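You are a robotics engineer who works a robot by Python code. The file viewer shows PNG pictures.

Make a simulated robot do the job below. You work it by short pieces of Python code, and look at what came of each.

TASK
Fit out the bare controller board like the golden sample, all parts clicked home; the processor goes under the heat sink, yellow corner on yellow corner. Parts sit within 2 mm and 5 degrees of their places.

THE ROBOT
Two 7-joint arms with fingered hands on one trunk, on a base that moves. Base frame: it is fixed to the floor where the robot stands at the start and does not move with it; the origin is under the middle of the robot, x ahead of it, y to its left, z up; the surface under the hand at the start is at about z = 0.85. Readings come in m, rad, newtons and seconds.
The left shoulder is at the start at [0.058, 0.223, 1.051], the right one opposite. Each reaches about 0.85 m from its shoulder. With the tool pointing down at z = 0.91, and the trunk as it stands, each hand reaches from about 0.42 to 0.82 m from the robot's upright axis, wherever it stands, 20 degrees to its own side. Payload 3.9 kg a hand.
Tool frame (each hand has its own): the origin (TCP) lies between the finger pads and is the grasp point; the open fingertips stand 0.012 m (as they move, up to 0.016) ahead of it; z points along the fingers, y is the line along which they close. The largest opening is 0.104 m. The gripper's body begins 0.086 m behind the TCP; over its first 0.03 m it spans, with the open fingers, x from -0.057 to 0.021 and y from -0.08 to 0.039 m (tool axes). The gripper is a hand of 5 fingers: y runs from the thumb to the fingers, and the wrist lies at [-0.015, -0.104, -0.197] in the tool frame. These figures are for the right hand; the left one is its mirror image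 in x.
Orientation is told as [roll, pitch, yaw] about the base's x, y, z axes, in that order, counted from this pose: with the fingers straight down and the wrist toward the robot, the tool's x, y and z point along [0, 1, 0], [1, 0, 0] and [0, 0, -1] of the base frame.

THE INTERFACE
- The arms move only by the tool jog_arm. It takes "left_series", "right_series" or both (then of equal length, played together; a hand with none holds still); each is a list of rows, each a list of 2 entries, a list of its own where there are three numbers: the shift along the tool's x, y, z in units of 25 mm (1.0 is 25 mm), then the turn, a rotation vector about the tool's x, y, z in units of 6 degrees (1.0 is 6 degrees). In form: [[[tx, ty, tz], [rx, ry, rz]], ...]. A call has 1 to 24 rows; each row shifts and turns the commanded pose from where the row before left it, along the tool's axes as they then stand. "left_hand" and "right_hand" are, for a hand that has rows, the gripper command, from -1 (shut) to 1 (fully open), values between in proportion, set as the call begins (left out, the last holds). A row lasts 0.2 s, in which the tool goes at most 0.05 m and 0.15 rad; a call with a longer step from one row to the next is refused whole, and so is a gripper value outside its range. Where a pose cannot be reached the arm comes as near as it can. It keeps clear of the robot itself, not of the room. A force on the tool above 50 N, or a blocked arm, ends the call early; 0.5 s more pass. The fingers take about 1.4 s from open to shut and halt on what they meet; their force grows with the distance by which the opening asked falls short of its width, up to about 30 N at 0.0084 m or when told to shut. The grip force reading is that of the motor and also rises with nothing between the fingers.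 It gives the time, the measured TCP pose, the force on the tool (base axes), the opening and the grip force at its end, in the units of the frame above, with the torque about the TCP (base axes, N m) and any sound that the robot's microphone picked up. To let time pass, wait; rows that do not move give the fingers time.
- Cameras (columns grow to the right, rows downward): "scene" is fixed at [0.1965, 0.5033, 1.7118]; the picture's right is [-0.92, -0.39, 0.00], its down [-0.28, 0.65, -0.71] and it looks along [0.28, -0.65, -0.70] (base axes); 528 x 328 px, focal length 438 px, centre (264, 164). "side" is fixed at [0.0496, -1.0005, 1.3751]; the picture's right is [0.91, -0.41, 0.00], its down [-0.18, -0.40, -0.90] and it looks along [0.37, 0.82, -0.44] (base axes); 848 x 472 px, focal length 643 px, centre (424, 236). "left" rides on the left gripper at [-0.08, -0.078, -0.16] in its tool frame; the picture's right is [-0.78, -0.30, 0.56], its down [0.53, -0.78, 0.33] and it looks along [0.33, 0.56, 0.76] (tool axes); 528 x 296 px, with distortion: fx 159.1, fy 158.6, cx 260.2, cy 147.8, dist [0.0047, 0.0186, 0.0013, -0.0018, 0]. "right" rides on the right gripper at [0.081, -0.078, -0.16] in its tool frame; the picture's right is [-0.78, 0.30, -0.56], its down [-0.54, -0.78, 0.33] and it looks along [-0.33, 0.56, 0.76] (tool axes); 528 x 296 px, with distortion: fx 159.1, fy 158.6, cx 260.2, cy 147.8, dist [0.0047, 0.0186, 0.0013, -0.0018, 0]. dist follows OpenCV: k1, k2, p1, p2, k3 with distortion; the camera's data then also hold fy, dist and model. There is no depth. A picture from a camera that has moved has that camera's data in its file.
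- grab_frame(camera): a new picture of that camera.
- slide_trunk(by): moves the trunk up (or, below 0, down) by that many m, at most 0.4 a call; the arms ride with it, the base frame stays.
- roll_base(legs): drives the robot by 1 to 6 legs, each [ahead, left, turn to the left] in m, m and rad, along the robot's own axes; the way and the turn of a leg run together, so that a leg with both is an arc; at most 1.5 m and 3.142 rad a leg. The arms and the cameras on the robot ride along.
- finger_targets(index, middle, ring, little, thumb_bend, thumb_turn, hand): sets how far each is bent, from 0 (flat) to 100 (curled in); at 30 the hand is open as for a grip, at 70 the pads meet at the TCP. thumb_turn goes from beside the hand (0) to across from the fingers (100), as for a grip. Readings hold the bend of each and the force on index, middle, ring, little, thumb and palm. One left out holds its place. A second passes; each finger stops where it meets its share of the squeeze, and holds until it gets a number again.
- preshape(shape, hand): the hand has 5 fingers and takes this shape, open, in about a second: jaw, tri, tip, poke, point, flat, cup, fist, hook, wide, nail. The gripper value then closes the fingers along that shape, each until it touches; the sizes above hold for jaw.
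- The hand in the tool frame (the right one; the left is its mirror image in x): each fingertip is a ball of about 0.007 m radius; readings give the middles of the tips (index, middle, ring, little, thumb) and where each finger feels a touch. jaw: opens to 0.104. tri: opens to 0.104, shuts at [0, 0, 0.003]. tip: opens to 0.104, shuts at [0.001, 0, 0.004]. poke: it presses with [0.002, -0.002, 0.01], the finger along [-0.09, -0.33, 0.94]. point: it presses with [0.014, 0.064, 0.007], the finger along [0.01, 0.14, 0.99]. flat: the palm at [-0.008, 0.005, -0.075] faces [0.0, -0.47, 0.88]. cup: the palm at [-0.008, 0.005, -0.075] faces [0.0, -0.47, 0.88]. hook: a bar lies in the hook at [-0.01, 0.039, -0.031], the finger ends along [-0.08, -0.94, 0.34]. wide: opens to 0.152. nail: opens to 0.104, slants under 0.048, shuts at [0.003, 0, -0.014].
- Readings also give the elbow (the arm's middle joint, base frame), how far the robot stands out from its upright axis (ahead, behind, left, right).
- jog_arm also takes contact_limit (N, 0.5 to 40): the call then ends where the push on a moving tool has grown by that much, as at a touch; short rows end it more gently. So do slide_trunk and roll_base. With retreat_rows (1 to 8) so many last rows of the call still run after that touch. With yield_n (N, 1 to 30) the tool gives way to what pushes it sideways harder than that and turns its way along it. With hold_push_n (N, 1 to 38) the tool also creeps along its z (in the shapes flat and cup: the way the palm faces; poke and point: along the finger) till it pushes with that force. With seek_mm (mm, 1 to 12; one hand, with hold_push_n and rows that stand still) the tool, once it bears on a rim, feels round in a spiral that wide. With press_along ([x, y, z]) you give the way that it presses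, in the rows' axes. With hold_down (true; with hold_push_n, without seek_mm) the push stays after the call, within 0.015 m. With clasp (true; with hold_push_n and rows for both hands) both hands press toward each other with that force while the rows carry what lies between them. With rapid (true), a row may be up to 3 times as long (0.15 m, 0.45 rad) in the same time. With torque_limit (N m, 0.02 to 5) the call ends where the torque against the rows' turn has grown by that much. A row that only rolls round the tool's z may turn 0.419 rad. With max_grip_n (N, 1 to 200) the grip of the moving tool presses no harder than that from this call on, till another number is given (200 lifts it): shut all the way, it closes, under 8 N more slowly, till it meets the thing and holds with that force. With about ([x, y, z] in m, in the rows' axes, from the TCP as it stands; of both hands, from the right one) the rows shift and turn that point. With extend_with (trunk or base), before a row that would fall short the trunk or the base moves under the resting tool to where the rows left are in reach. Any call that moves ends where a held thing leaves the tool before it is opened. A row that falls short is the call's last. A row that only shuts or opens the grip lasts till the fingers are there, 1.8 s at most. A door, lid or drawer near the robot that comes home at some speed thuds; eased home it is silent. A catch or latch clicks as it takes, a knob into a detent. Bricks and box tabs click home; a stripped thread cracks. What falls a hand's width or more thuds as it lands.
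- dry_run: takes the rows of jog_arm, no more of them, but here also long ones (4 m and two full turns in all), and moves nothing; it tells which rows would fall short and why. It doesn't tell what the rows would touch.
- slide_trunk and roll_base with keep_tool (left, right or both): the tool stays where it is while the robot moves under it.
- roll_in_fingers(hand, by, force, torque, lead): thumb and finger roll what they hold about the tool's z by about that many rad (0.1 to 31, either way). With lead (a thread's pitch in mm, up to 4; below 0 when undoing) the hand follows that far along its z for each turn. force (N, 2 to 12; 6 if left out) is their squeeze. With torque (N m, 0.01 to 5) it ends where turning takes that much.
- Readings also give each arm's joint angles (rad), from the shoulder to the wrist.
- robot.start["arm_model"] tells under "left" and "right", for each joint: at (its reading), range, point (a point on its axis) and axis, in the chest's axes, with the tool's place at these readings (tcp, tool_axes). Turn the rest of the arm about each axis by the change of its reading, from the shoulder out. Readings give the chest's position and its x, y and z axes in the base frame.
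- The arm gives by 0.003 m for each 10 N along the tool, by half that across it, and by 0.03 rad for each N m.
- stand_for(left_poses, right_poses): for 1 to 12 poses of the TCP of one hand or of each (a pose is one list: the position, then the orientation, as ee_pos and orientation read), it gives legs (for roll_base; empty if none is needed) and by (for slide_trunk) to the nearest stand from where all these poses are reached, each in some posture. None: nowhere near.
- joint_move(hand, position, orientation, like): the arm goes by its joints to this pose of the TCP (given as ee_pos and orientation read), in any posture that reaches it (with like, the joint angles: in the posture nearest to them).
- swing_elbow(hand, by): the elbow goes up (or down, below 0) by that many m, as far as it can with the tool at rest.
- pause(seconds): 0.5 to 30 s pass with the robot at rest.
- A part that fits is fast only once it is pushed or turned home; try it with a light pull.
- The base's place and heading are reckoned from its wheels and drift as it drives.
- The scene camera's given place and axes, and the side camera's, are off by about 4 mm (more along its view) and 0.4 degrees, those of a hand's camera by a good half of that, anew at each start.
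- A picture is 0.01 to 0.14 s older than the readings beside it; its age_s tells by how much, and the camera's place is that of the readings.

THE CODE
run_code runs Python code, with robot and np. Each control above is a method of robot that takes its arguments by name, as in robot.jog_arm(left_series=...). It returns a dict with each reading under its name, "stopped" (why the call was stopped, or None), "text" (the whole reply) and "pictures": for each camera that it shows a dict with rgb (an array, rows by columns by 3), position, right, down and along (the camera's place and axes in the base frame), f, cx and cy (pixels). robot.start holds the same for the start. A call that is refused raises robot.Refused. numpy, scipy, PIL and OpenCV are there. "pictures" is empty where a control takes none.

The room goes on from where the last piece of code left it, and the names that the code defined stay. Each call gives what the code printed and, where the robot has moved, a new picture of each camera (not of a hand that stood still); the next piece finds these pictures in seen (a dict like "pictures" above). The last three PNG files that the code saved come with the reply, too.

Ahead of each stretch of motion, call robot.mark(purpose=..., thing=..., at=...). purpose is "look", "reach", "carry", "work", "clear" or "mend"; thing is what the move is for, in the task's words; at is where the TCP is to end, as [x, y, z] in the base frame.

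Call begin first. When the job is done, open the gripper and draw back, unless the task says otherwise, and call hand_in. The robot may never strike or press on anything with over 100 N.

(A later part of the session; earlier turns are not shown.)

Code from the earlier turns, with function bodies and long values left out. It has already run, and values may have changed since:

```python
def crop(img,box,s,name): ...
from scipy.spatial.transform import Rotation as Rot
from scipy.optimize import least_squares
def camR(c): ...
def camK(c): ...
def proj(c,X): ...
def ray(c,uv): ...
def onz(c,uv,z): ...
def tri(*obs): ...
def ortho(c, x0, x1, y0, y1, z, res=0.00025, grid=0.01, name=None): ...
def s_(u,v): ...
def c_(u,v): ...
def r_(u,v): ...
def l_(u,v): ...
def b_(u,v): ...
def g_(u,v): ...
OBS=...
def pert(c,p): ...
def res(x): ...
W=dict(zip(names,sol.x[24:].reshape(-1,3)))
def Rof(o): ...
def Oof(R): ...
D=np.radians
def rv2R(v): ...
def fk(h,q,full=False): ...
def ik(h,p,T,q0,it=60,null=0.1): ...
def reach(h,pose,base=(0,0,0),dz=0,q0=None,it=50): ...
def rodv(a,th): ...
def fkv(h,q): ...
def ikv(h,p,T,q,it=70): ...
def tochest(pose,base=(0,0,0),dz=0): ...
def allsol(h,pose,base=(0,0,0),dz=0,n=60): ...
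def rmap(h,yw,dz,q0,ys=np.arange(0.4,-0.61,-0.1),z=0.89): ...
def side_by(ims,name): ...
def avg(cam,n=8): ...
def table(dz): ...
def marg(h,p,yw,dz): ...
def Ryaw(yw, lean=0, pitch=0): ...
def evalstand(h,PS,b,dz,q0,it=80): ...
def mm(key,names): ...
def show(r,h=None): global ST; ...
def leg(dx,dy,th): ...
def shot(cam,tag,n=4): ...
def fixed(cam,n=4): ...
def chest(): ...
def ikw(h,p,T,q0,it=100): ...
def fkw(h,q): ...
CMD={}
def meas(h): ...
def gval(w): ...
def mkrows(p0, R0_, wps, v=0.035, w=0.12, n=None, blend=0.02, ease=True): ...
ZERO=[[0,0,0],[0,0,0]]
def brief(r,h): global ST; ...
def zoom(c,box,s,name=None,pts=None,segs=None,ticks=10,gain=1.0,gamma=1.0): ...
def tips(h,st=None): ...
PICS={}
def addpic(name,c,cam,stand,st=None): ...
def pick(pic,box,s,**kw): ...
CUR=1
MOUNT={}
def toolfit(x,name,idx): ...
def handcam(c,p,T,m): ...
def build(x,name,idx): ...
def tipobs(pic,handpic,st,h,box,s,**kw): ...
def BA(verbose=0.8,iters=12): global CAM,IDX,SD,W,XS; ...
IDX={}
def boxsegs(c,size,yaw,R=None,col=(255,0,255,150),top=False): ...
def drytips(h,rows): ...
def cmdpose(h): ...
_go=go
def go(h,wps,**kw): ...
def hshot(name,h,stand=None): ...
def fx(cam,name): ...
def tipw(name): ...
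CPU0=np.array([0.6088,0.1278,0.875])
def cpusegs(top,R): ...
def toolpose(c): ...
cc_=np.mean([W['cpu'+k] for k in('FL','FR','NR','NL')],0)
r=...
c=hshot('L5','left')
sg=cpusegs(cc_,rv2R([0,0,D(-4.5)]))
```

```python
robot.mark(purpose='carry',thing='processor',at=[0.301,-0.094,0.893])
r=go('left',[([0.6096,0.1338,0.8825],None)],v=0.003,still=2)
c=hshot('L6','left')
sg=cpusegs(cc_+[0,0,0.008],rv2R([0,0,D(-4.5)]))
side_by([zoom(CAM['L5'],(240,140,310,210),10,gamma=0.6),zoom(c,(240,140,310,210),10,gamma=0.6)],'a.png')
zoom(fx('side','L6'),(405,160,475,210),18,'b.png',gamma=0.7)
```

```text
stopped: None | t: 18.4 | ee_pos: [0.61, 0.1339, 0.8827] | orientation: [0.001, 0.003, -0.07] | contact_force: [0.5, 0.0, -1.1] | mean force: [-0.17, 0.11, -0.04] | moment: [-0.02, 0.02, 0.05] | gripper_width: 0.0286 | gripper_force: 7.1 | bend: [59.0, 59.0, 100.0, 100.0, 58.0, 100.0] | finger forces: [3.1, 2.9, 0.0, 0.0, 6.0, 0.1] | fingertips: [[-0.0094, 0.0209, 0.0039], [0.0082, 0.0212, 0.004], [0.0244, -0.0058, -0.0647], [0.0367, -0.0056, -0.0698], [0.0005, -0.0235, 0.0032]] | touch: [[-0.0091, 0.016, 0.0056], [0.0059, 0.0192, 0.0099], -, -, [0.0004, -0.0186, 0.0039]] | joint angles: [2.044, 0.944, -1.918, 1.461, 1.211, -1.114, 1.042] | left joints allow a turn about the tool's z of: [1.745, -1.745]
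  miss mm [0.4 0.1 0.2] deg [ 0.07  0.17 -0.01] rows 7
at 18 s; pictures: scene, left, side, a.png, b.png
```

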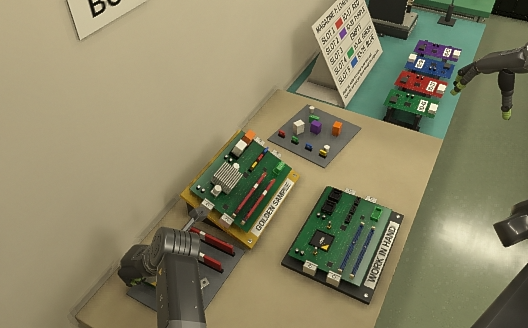

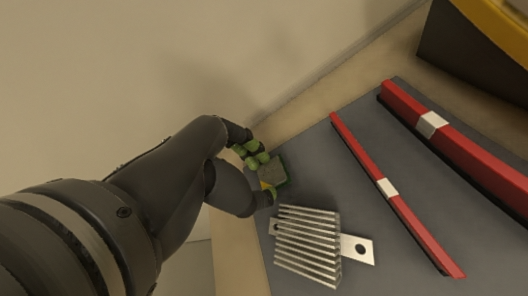

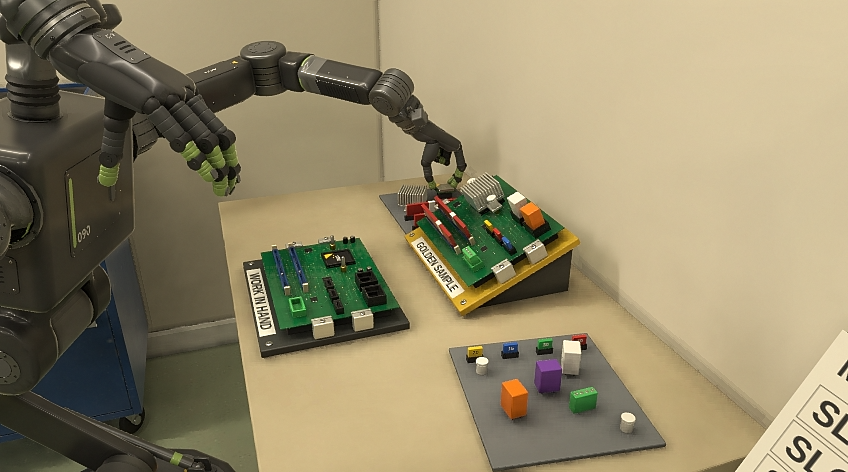

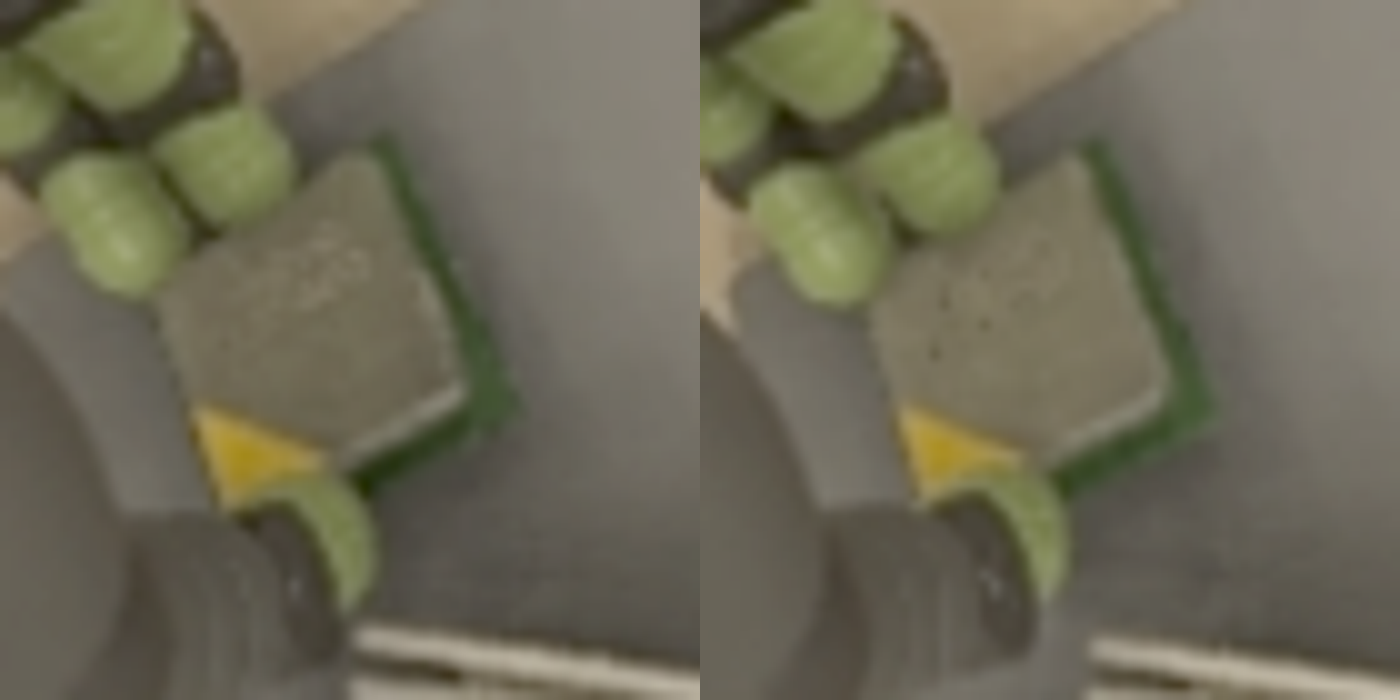

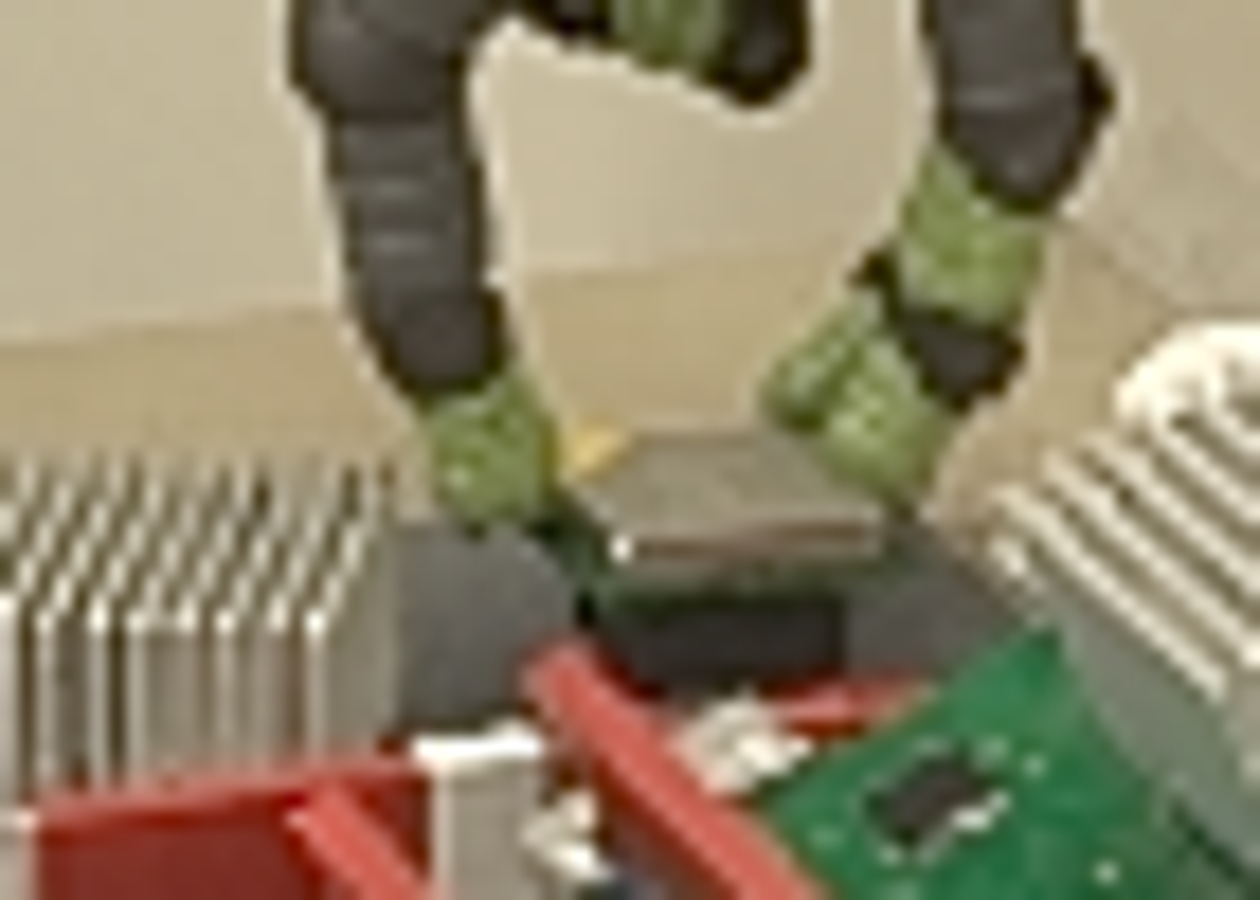

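```python
r=robot.pause(seconds=3); brief(r,'left')
c=hshot('L7','left')
a=CAM['L6']['rgb'][140:210,240:310].astype(np.float32).mean(2); b=c['rgb'][140:210,240:310].astype(np.float32).mean(2)
print(np.abs(a-b).mean(),np.abs(a-b).max())
side_by([zoom(CAM['L6'],(240,140,310,210),10,gamma=0.6),zoom(c,(240,140,310,210),10,gamma=0.6)],'a.png')
```

```text
stopped: None | t: 21.4 | ee_pos: [0.61, 0.1339, 0.8825] | orientation: [0.001, 0.003, -0.07] | contact_force: [-0.7, 0.3, 0.8] | mean force: [-0.01, -0.06, -0.28] | moment: [0.03, 0.01, -0.04] | gripper_width: 0.0286 | gripper_force: 6.9 | bend: [59.0, 59.0, 100.0, 100.0, 58.0, 100.0] | finger forces: [3.2, 2.8, 0.0, 0.0, 5.9, 0.0] | fingertips: [[-0.0094, 0.0209, 0.0039], [0.0082, 0.0212, 0.004], [0.0252, -0.004, -0.0645], [0.0374, -0.0063, -0.0721], [-0.0009, -0.0224, 0.0031]] | touch: [[-0.0094, 0.0162, 0.0048], [0.0048, 0.0193, 0.0111], -, -, [-0.0007, -0.0186, 0.0042]] | joint angles: [2.044, 0.944, -1.918, 1.461, 1.21, -1.114, 1.042]
1.5791836 36.000004
at 21 s; pictures: scene, side, a.png
```

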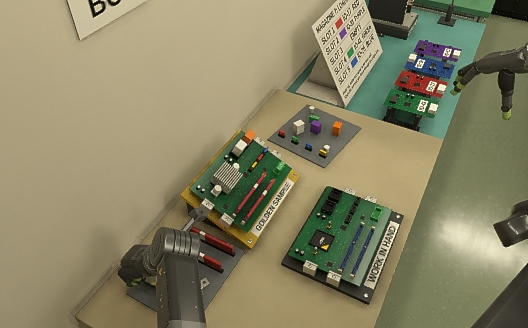

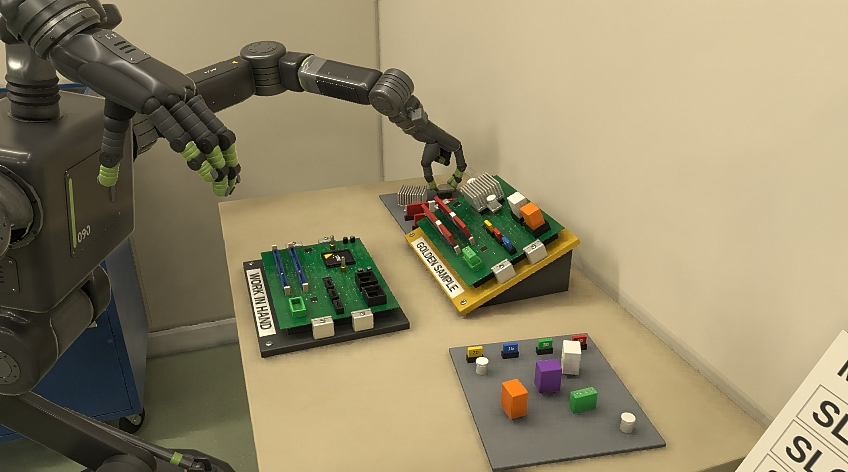

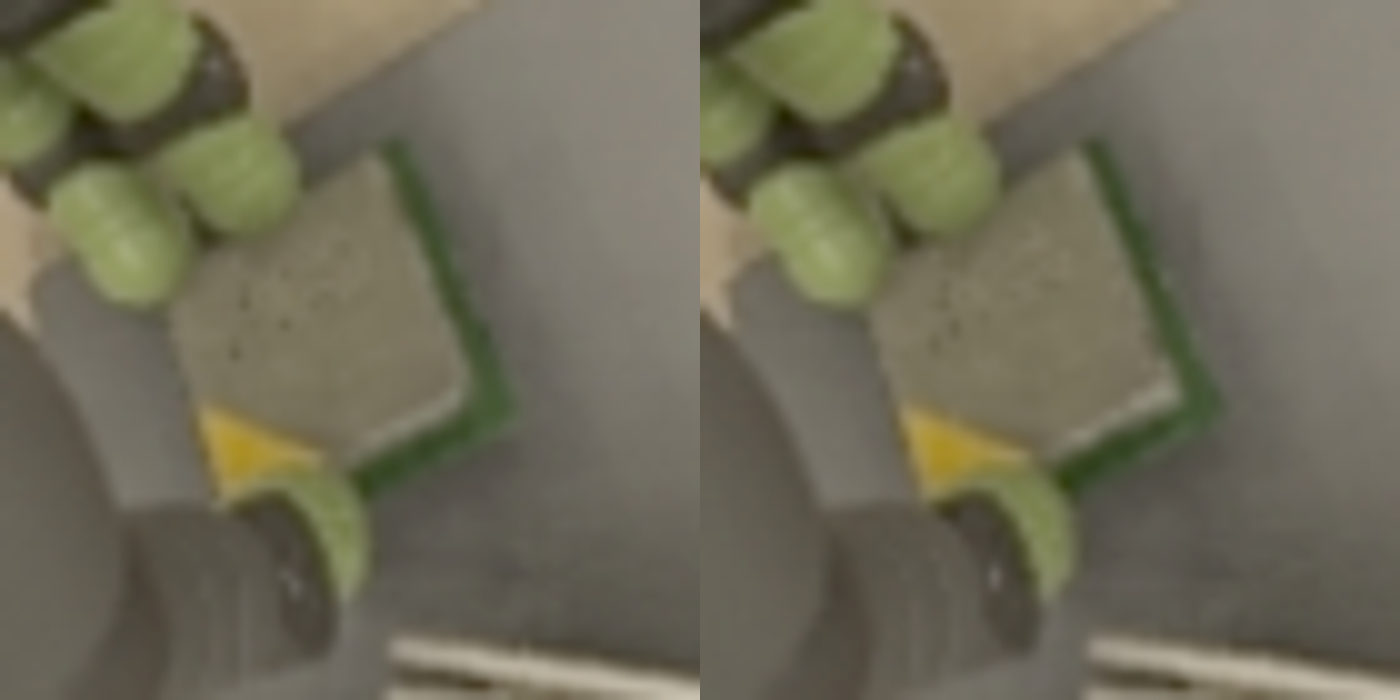

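```python
r=robot.pause(seconds=3); brief(r,'left')
c=hshot('L8','left')
side_by([zoom(CAM[k],(250,145,300,200),10,gamma=0.6) for k in('L6','L7','L8')],'a.png')
side_by([zoom(fx('side',k),(425,175,465,205),13,gamma=0.6) for k in('L6','L7','L8')],'b.png')
```

```text
stopped: None | t: 24.4 | ee_pos: [0.61, 0.1339, 0.8825] | orientation: [0.001, 0.003, -0.07] | contact_force: [-0.3, -0.3, 0.1] | mean force: [0.01, -0.08, -0.42] | moment: [-0.01, -0.02, -0.01] | gripper_width: 0.0286 | gripper_force: 7.0 | bend: [59.0, 59.0, 100.0, 100.0, 58.0, 100.0] | finger forces: [3.2, 2.7, 0.0, 0.0, 6.0, 0.0] | fingertips: [[-0.0094, 0.0209, 0.0039], [0.0082, 0.0212, 0.004], [0.0252, -0.004, -0.0645], [0.0374, -0.0063, -0.0721], [-0.0009, -0.0224, 0.0031]] | touch: [[-0.0088, 0.0162, 0.0055], [0.0047, 0.0187, 0.011], -, -, [-0.0011, -0.0185, 0.0038]] | joint angles: [2.044, 0.944, -1.918, 1.461, 1.21, -1.114, 1.042]
at 24 s; pictures: scene, side, a.png, b.png
```

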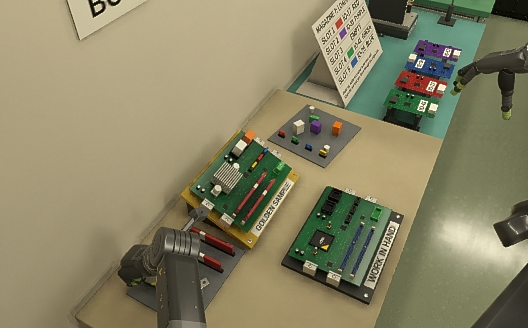

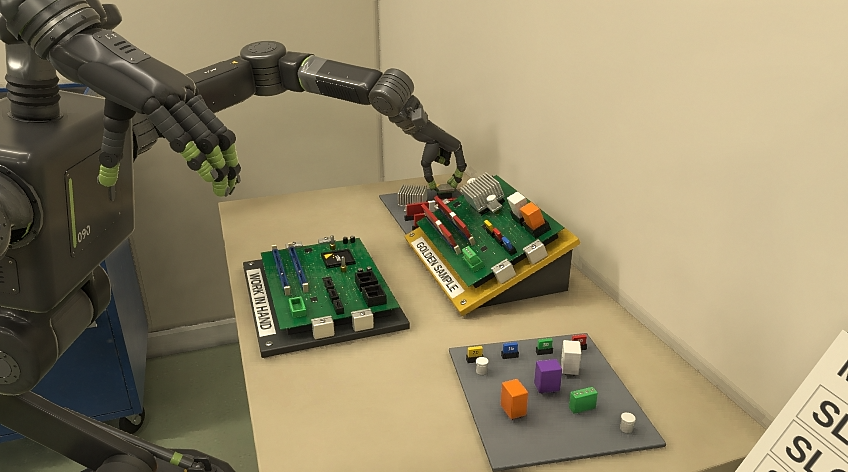

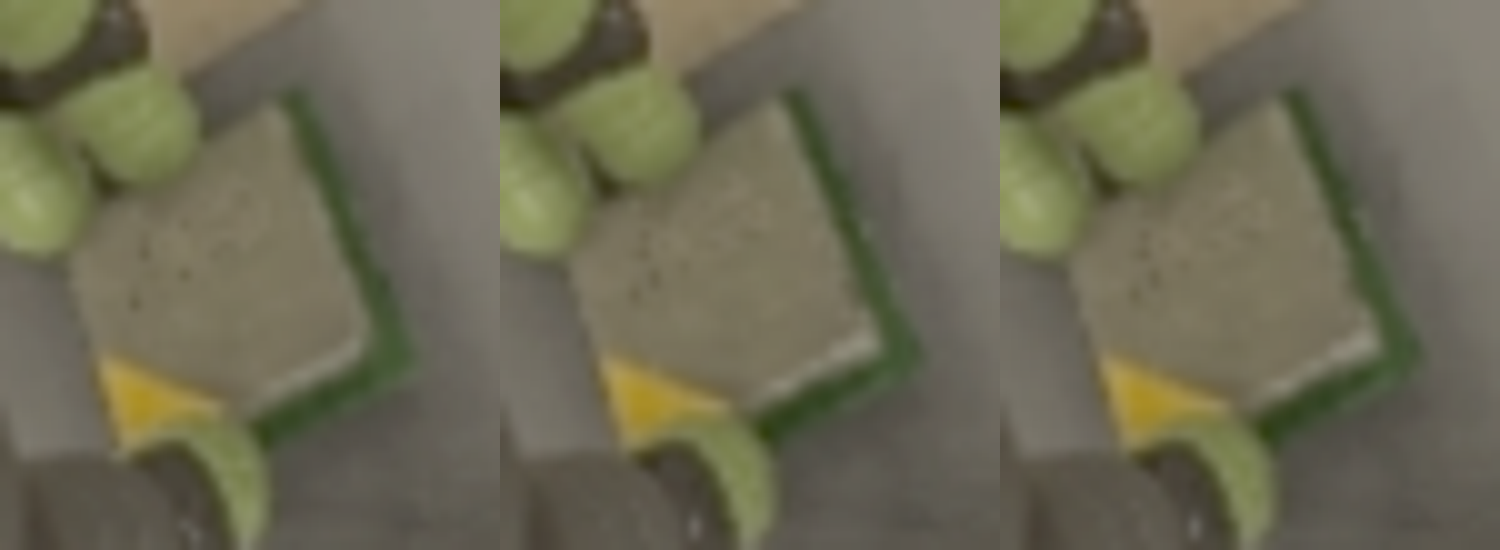

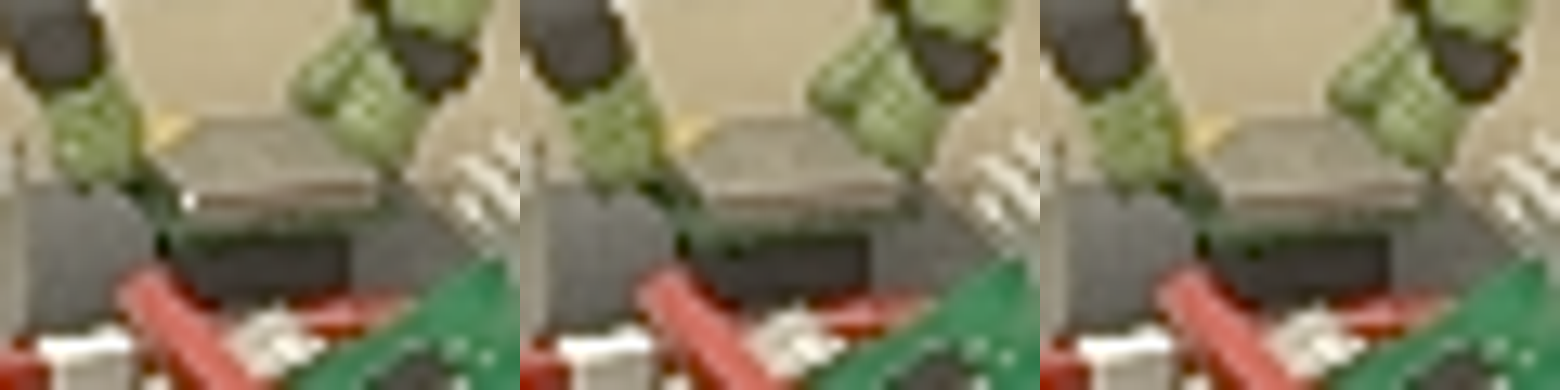

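```python
robot.mark(purpose='carry',thing='processor',at=[0.3027,-0.093,0.893])
r=go('left',[([0.605,0.134,0.925],None),([0.47,0.10,0.935],None),([0.305,-0.090,0.94],Ryaw(-5.3)),([0.3027,-0.093,0.912],None)],v=0.025,blend=0.025)
c=hshot('L9','left')
zoom(c,(215,90,395,270),7,'a.png',pts={**W,**tipw('L9')},gamma=0.7)
zoom(fx('side','L9'),(300,220,380,285),16,'b.png',pts={**W,**tipw('L9')},gamma=0.7)
```

```text
stopped: stopped in row 11 (left hand): the held thing left the tool; the commanded pose is now the measured one | t: 27.0 | ee_pos: [0.4582, 0.0853, 0.9366] | orientation: [-0.001, 0.0, -0.069] | contact_force: [-0.3, 0.8, 0.5] | moment: [-0.02, -0.03, -0.01] | gripper_width: 0.0123 | gripper_force: 0.1 | bend: [64.0, 66.0, 95.0, 96.0, 65.0, 100.0] | finger forces: [0.0, 0.0, 0.0, 0.0, 0.1, 0.0] | fingertips: [[-0.0094, 0.0145, 0.0035], [0.0081, 0.0126, 0.0043], [0.0251, -0.0066, -0.0562], [0.0372, -0.0086, -0.0622], [0.0001, -0.0147, 0.003]] | joint angles: [2.197, 0.972, -1.854, 1.995, 1.203, -1.457, 1.442] | left joints allow a turn about the tool's z of: [3.84, -2.094] | stopped in row 11 (left hand): the held thing left the tool; the commanded pose is now the measured one
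  miss mm [155.5 178.3  24.6] deg [-0.06  0.    1.35] rows 21
  cmd now [0.4577 0.0845 0.936 ] [-0.08 -0.05 -3.9 ]
at 27 s; pictures: scene, left, side, a.png, b.png
```

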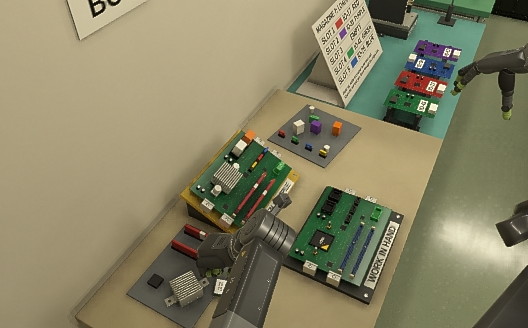

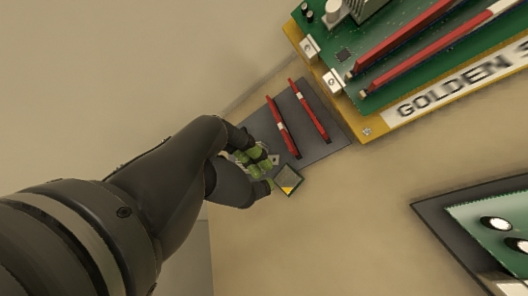

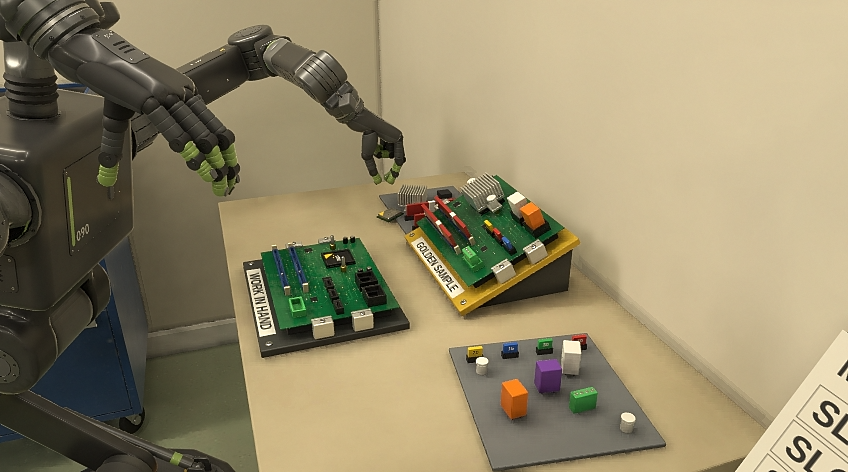

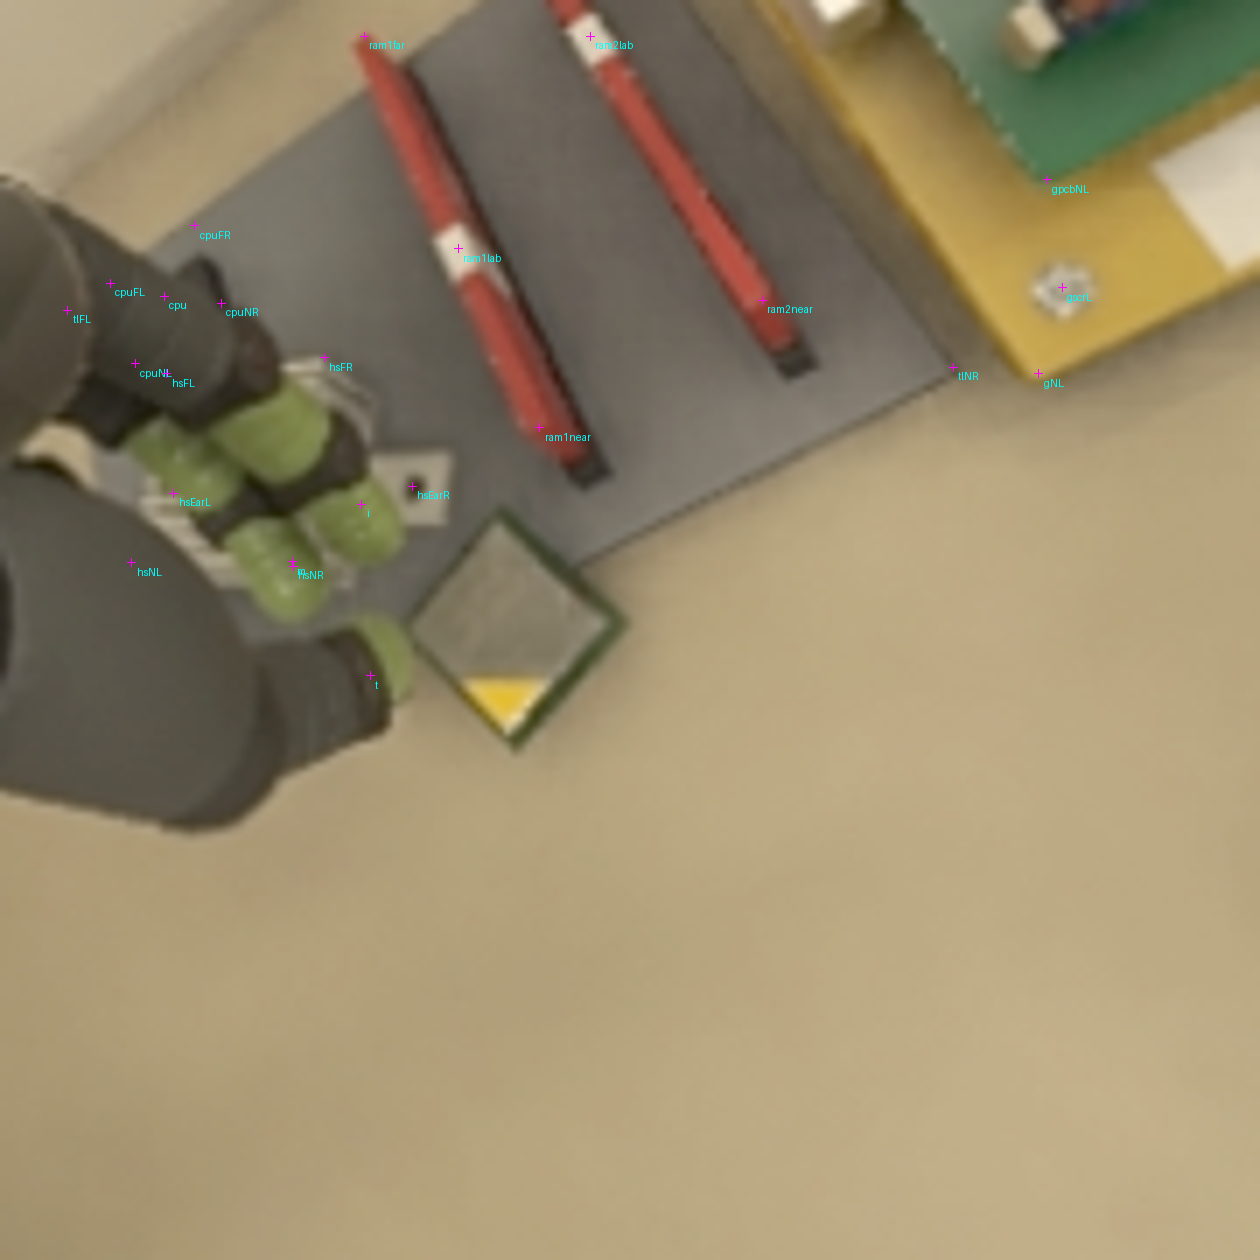

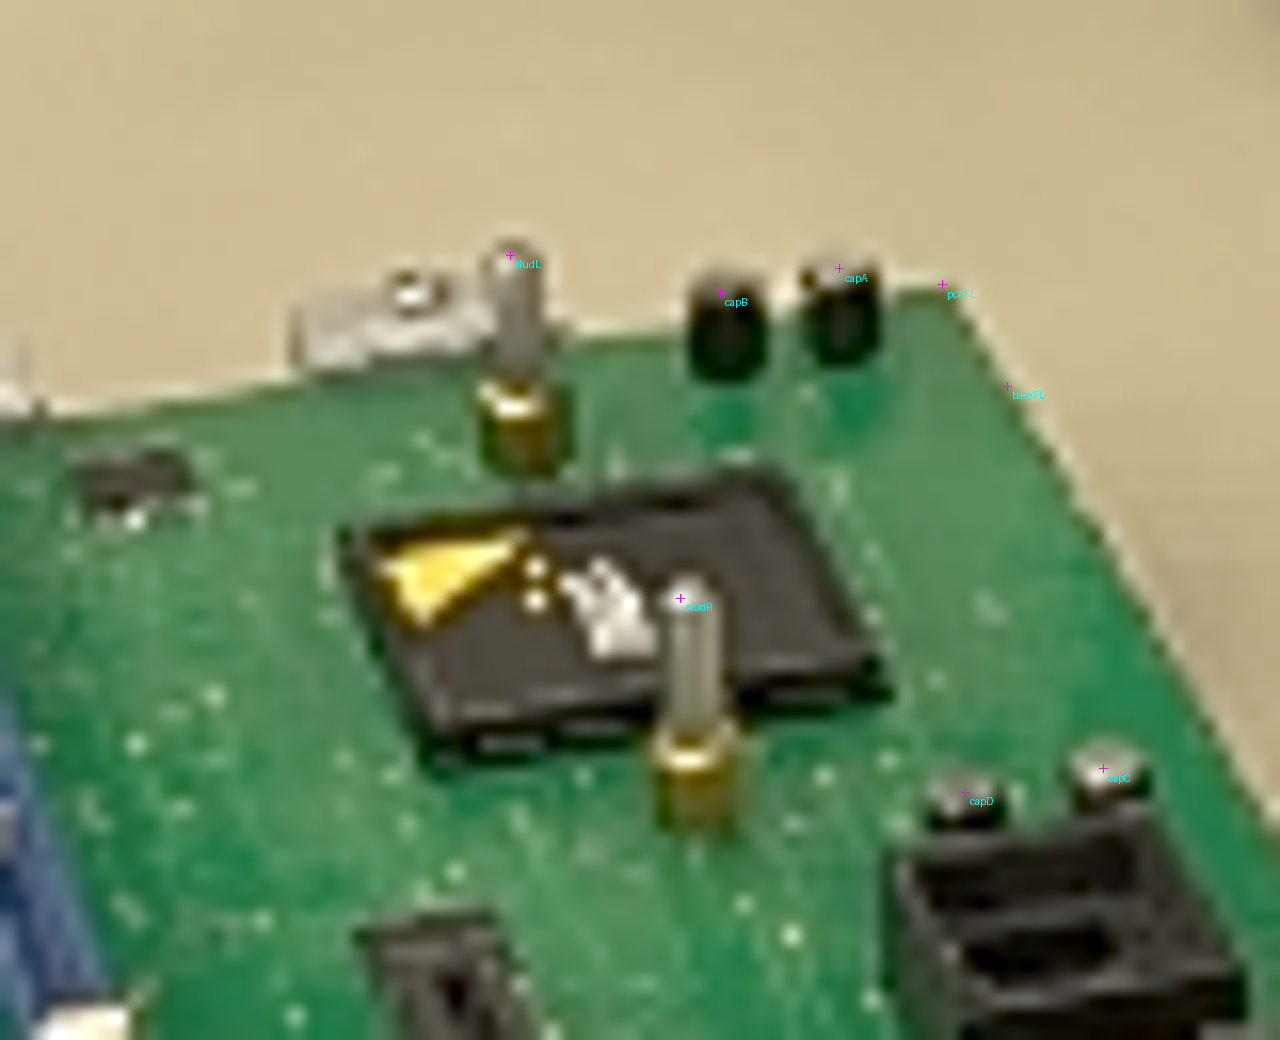

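```python
c=hshot('L9','left')
zoom(c,(262,150,322,210),16,'a.png',gamma=0.7)
zoom(fx('side','L9'),(368,195,418,230),24,'b.png',gamma=0.7)
zoom(fx('scene','L9'),(185,255,240,305),20,'c.png',gamma=0.7)
```

```text
at 27 s; pictures: a.png, b.png, c.png
```

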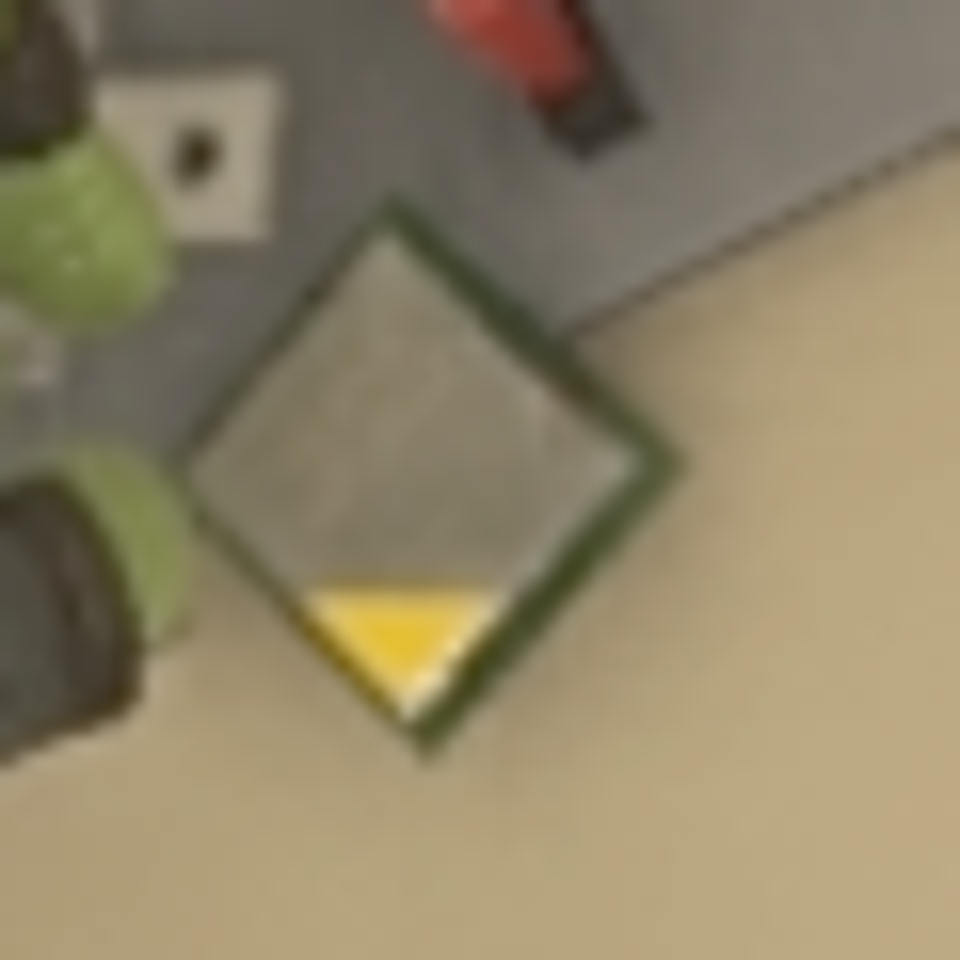

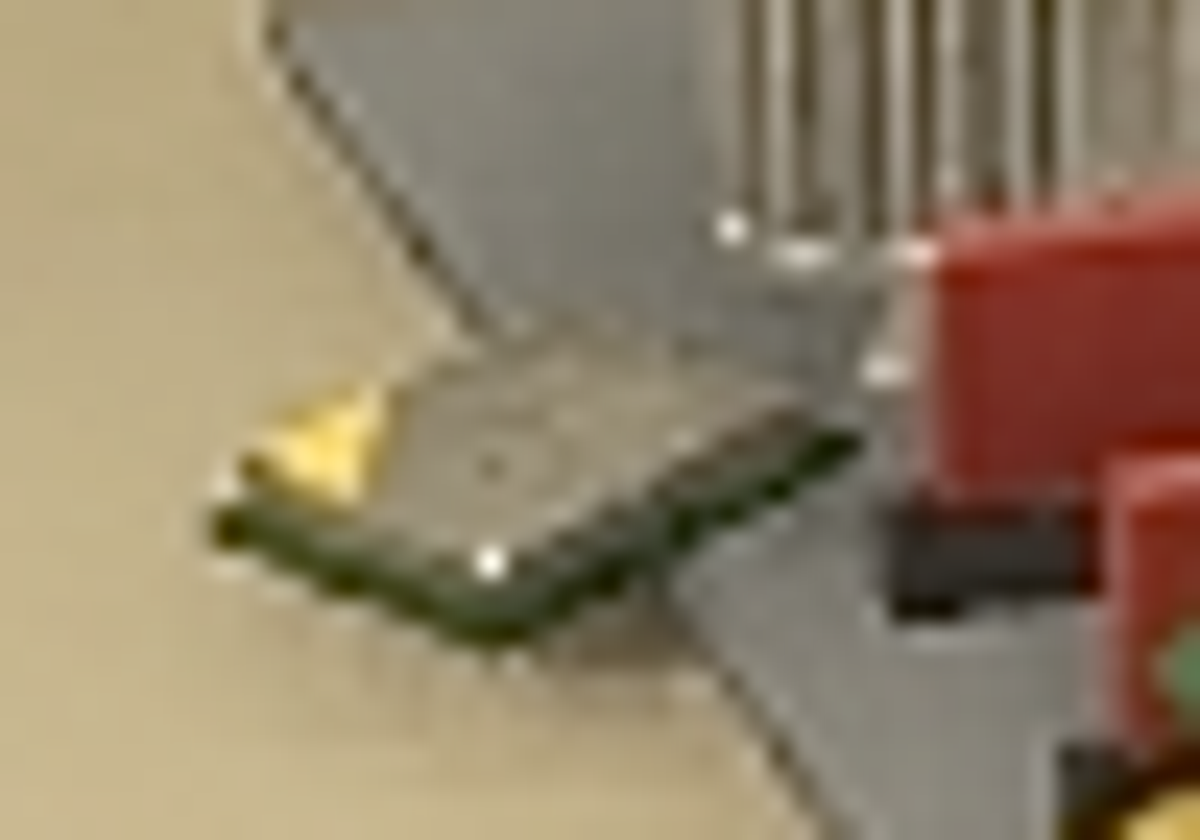

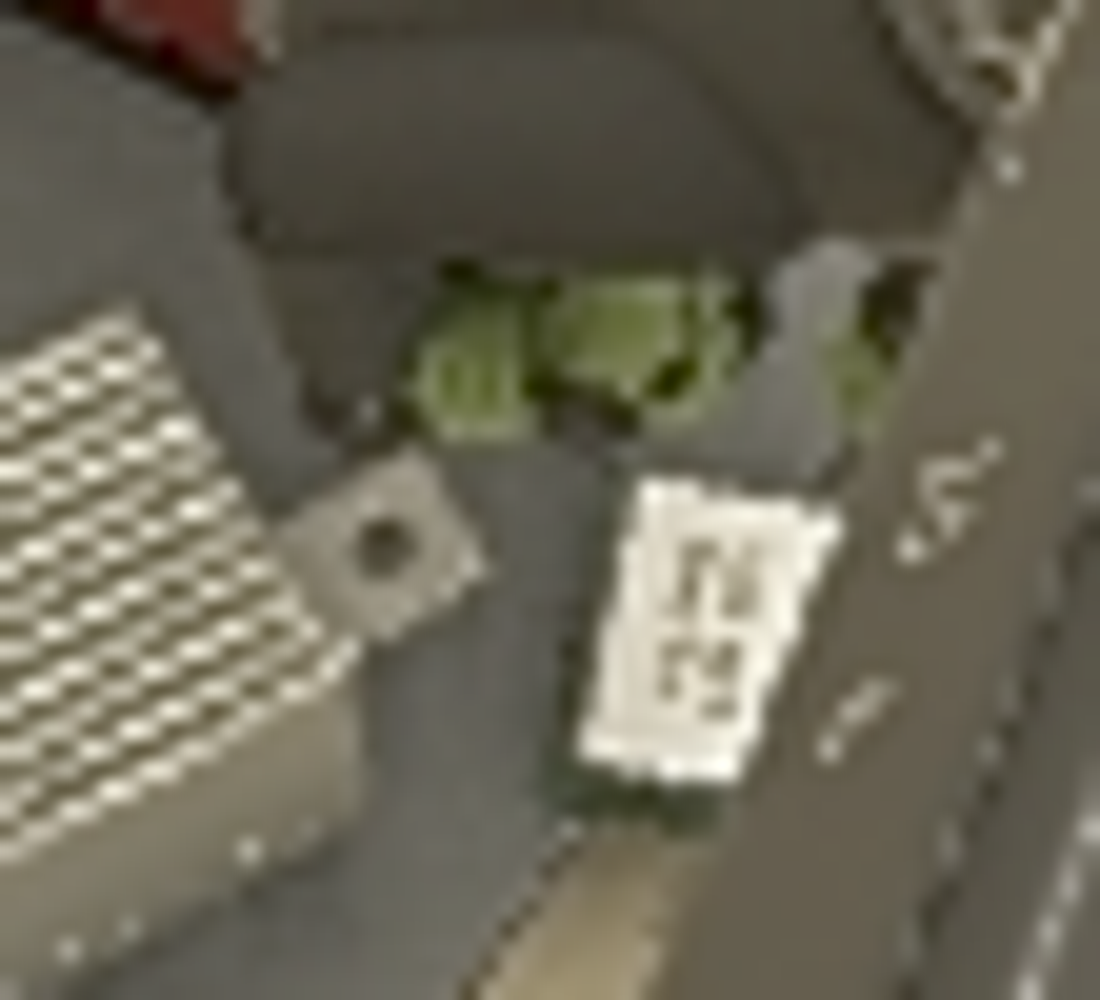

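```python
pick('L9',(215,90),7,ram1lab=(455,250),ram2lab=(590,38),gscrL=(1063,290),gNL=(1033,381),tlNR=(957,373),gpcbNL=(1045,183),hsEarR=(414,488))
OBS['tlNR'].pop('scene')
BA(1.0)
def fitpose(obs,model,x0,sig,prior=None):
    # x: pos(3), rotvec(3), dims...
    def res(x):
        R=rv2R(x[3:6]); M=model(x[6:]); r=[]
        for c,k,uv in obs: r+=list((proj(c,x[:3]+R@M[k])-uv)/0.3)
        return np.r_[r,(x-x0)/sig]
    s=least_squares(res,x0,x_scale=np.minimum(sig,0.01),loss='soft_l1'); 
    print('res',np.round(s.fun[:2*len(obs)].reshape(-1,2)*0.3,1).tolist()); print('sd',np.round(np.sqrt(np.diag(np.linalg.inv(s.jac.T@s.jac)))*1000,1)); return s.x
def ob(c,box,s,**kw): return [(c,k,np.array([box[0]+u/s,box[1]+v/s])) for k,(u,v) in kw.items()]
def cpumodel(d):
    a,b,h,t=d; M={}
    for k,(i,j) in dict(FL=(1,1),FR=(1,-1),NR=(-1,-1),NL=(-1,1)).items():
        M['l'+k]=np.array([i*a/2,j*a/2,0]); M['s'+k]=np.array([i*b/2,j*b/2,-h]); M['m'+k]=np.array([i*b/2,j*b/2,-h-t/2]); M['b'+k]=np.array([i*b/2,j*b/2,-h-t])
    return M
obs=ob(CAM['L9'],(262,150),16,lNL=(411,722),lNR=(640,462),lFR=(392,228),lFL=(192,468),sNL=(426,762),sNR=(692,461),sFR=(393,192))+ob(CAM['side'],(368,195),24,lNL=(250,455),lNR=(490,560),lFR=(805,398),mNL=(205,520),bNR=(495,648),mFR=(868,437))+ob(CAM['scene'],(185,255),20,lFR=(642,478),lNR=(845,515),lFL=(578,762))
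x=fitpose(obs,cpumodel,np.array([0.46,0.07,0.865,0,0,0.3,0.034,0.04,0.004,0.002]),np.array([1,1,1,1,1,1,0.003,0.003,0.002,0.001])); print(x)
Rc=rv2R(x[3:6]); print('ypr',np.degrees(Rot.from_matrix(Rc).as_euler('xyz')))
for k,v in cpumodel(x[6:]).items():
    if k[0]=='b': print(k,x[:3]+Rc@v)
print(W['tlNR'],W['tlFL'],W['tlFR'],W['ram1near'],W['hsNR'],W['hsEarR'])
CPUx=x
```

```text
side [-9.   2.3  1.9  0.5  2.4 -8.1] +- [2.1 2.1 1.4 1.8 2.1 1.8]
scene [ -0.4   3.1   5.7  -7.8  -0.5 -11.5] +- [2.2 1.6 1.7 1.7 2.1 1.9]
left [-0.2 -2.1  0.5  1.2  2.5 -2.8] +- [0.5 0.5 0.5 1.4 1.4 2. ]
right [ 0.3  0.3  0.  -3.  -2.9 -0.1] +- [1.8 1.8 2.5 3.6 3.6 5. ]
st0 [-2.4  1.3 -9.5] +- [0.9 1.2 1.9]
L1 [ 0.9 -1.1  0.3 -1.2 -0.8  0.1]
L2 [-0.1  0.4 -0.6  0.2  0.3  0.8]
L3 [-0.1  0.3  0.5  0.1 -0.1 -0.5]
L4 [-0.6  0.5  0.2  0.1  0.2 -0.4]
L9 [ 0.2 -0.3  0.1 -0.  -0.   0.2]
  off baseNL scene [1.2 0.1]
  off pcbFR scene [ 1.  -0.2]
  off pcbNR L1 [-0.   1.4]
  off cpuFL L3 [-1.1  0.2]
tips [[1.0, -0.1], [-0.1, 0.6], [-1.1, 0.6], [0.3, 0.1], [-0.0, 0.1], [-0.3, -0.2], [0.5, -0.7], [0.9, -0.2], [-0.1, 0.1], [0.2, 0.4], [-0.2, 0.1], [-0.4, 0.1]]
rms px 0.2586849707481692
res [[0.2, -0.5], [-0.4, -0.1], [-0.2, 0.2], [-0.2, 0.4], [0.1, -0.1], [-0.1, -0.1], [0.3, -0.1], [-0.3, 0.3], [-0.2, 0.0], [-0.0, 0.0], [-0.2, -0.2], [-0.1, -0.0], [-0.0, 0.1], [-0.3, -0.4], [4.5, 0.5], [-0.3, -0.3]]
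sd [ 0.3  0.3  0.5 20.8 17.2  9.9  0.4  0.4  0.7  0.9]
[ 0.4668  0.0827  0.8624 -0.0624 -0.1516  0.2669  0.0334  0.0398  0.0031  0.0024]
ypr [-4.7203 -8.0964 15.6584]
bFL [0.4815 0.1069 0.8581]
bFR [0.4917 0.0686 0.8613]
bNR [0.4538 0.058  0.8557]
bNL [0.4435 0.0963 0.8525]
[ 0.4621 -0.0239  0.8557] [0.6544 0.1746 0.8559] [ 0.6296 -0.0433  0.8558] [0.488  0.0479 0.8887] [0.4969 0.1149 0.8868] [0.5098 0.0876 0.8625]
at 27 s; pictures: none, as the robot has not moved
```

```python
robot.mark(purpose='mend',thing='processor',at=[0.462,0.081,0.862])
r=robot.preshape(shape='nail',hand='left'); brief(r,'left')
c=hshot('L10','left')
zoom(fx('side','L10'),(345,120,425,200),14,'b.png',pts=tipw('L10'),gamma=0.7)
zoom(c,(200,100,320,260),7,'a.png',pts=tipw('L10'),gamma=0.7)
```

```text
stopped: None | t: 28.1 | ee_pos: [0.4582, 0.0846, 0.9372] | orientation: [0.001, 0.0, -0.069] | contact_force: [0.0, 0.1, 0.7] | moment: [0.01, -0.03, 0.02] | gripper_width: 0.0984 | gripper_force: 0.1 | bend: [30.0, 93.0, 95.0, 96.0, 34.0, 98.0] | finger forces: [0.0, 0.0, 0.0, 0.0, 0.0, 0.1] | fingertips: [[-0.002, 0.0578, 0.0031], [0.0093, -0.0042, -0.0467], [0.0252, -0.0067, -0.0553], [0.0372, -0.0086, -0.0622], [-0.0003, -0.0579, 0.0021]] | joint angles: [2.197, 0.972, -1.855, 1.995, 1.203, -1.457, 1.442]
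at 28 s; pictures: scene, left, side, b.png, a.png
```

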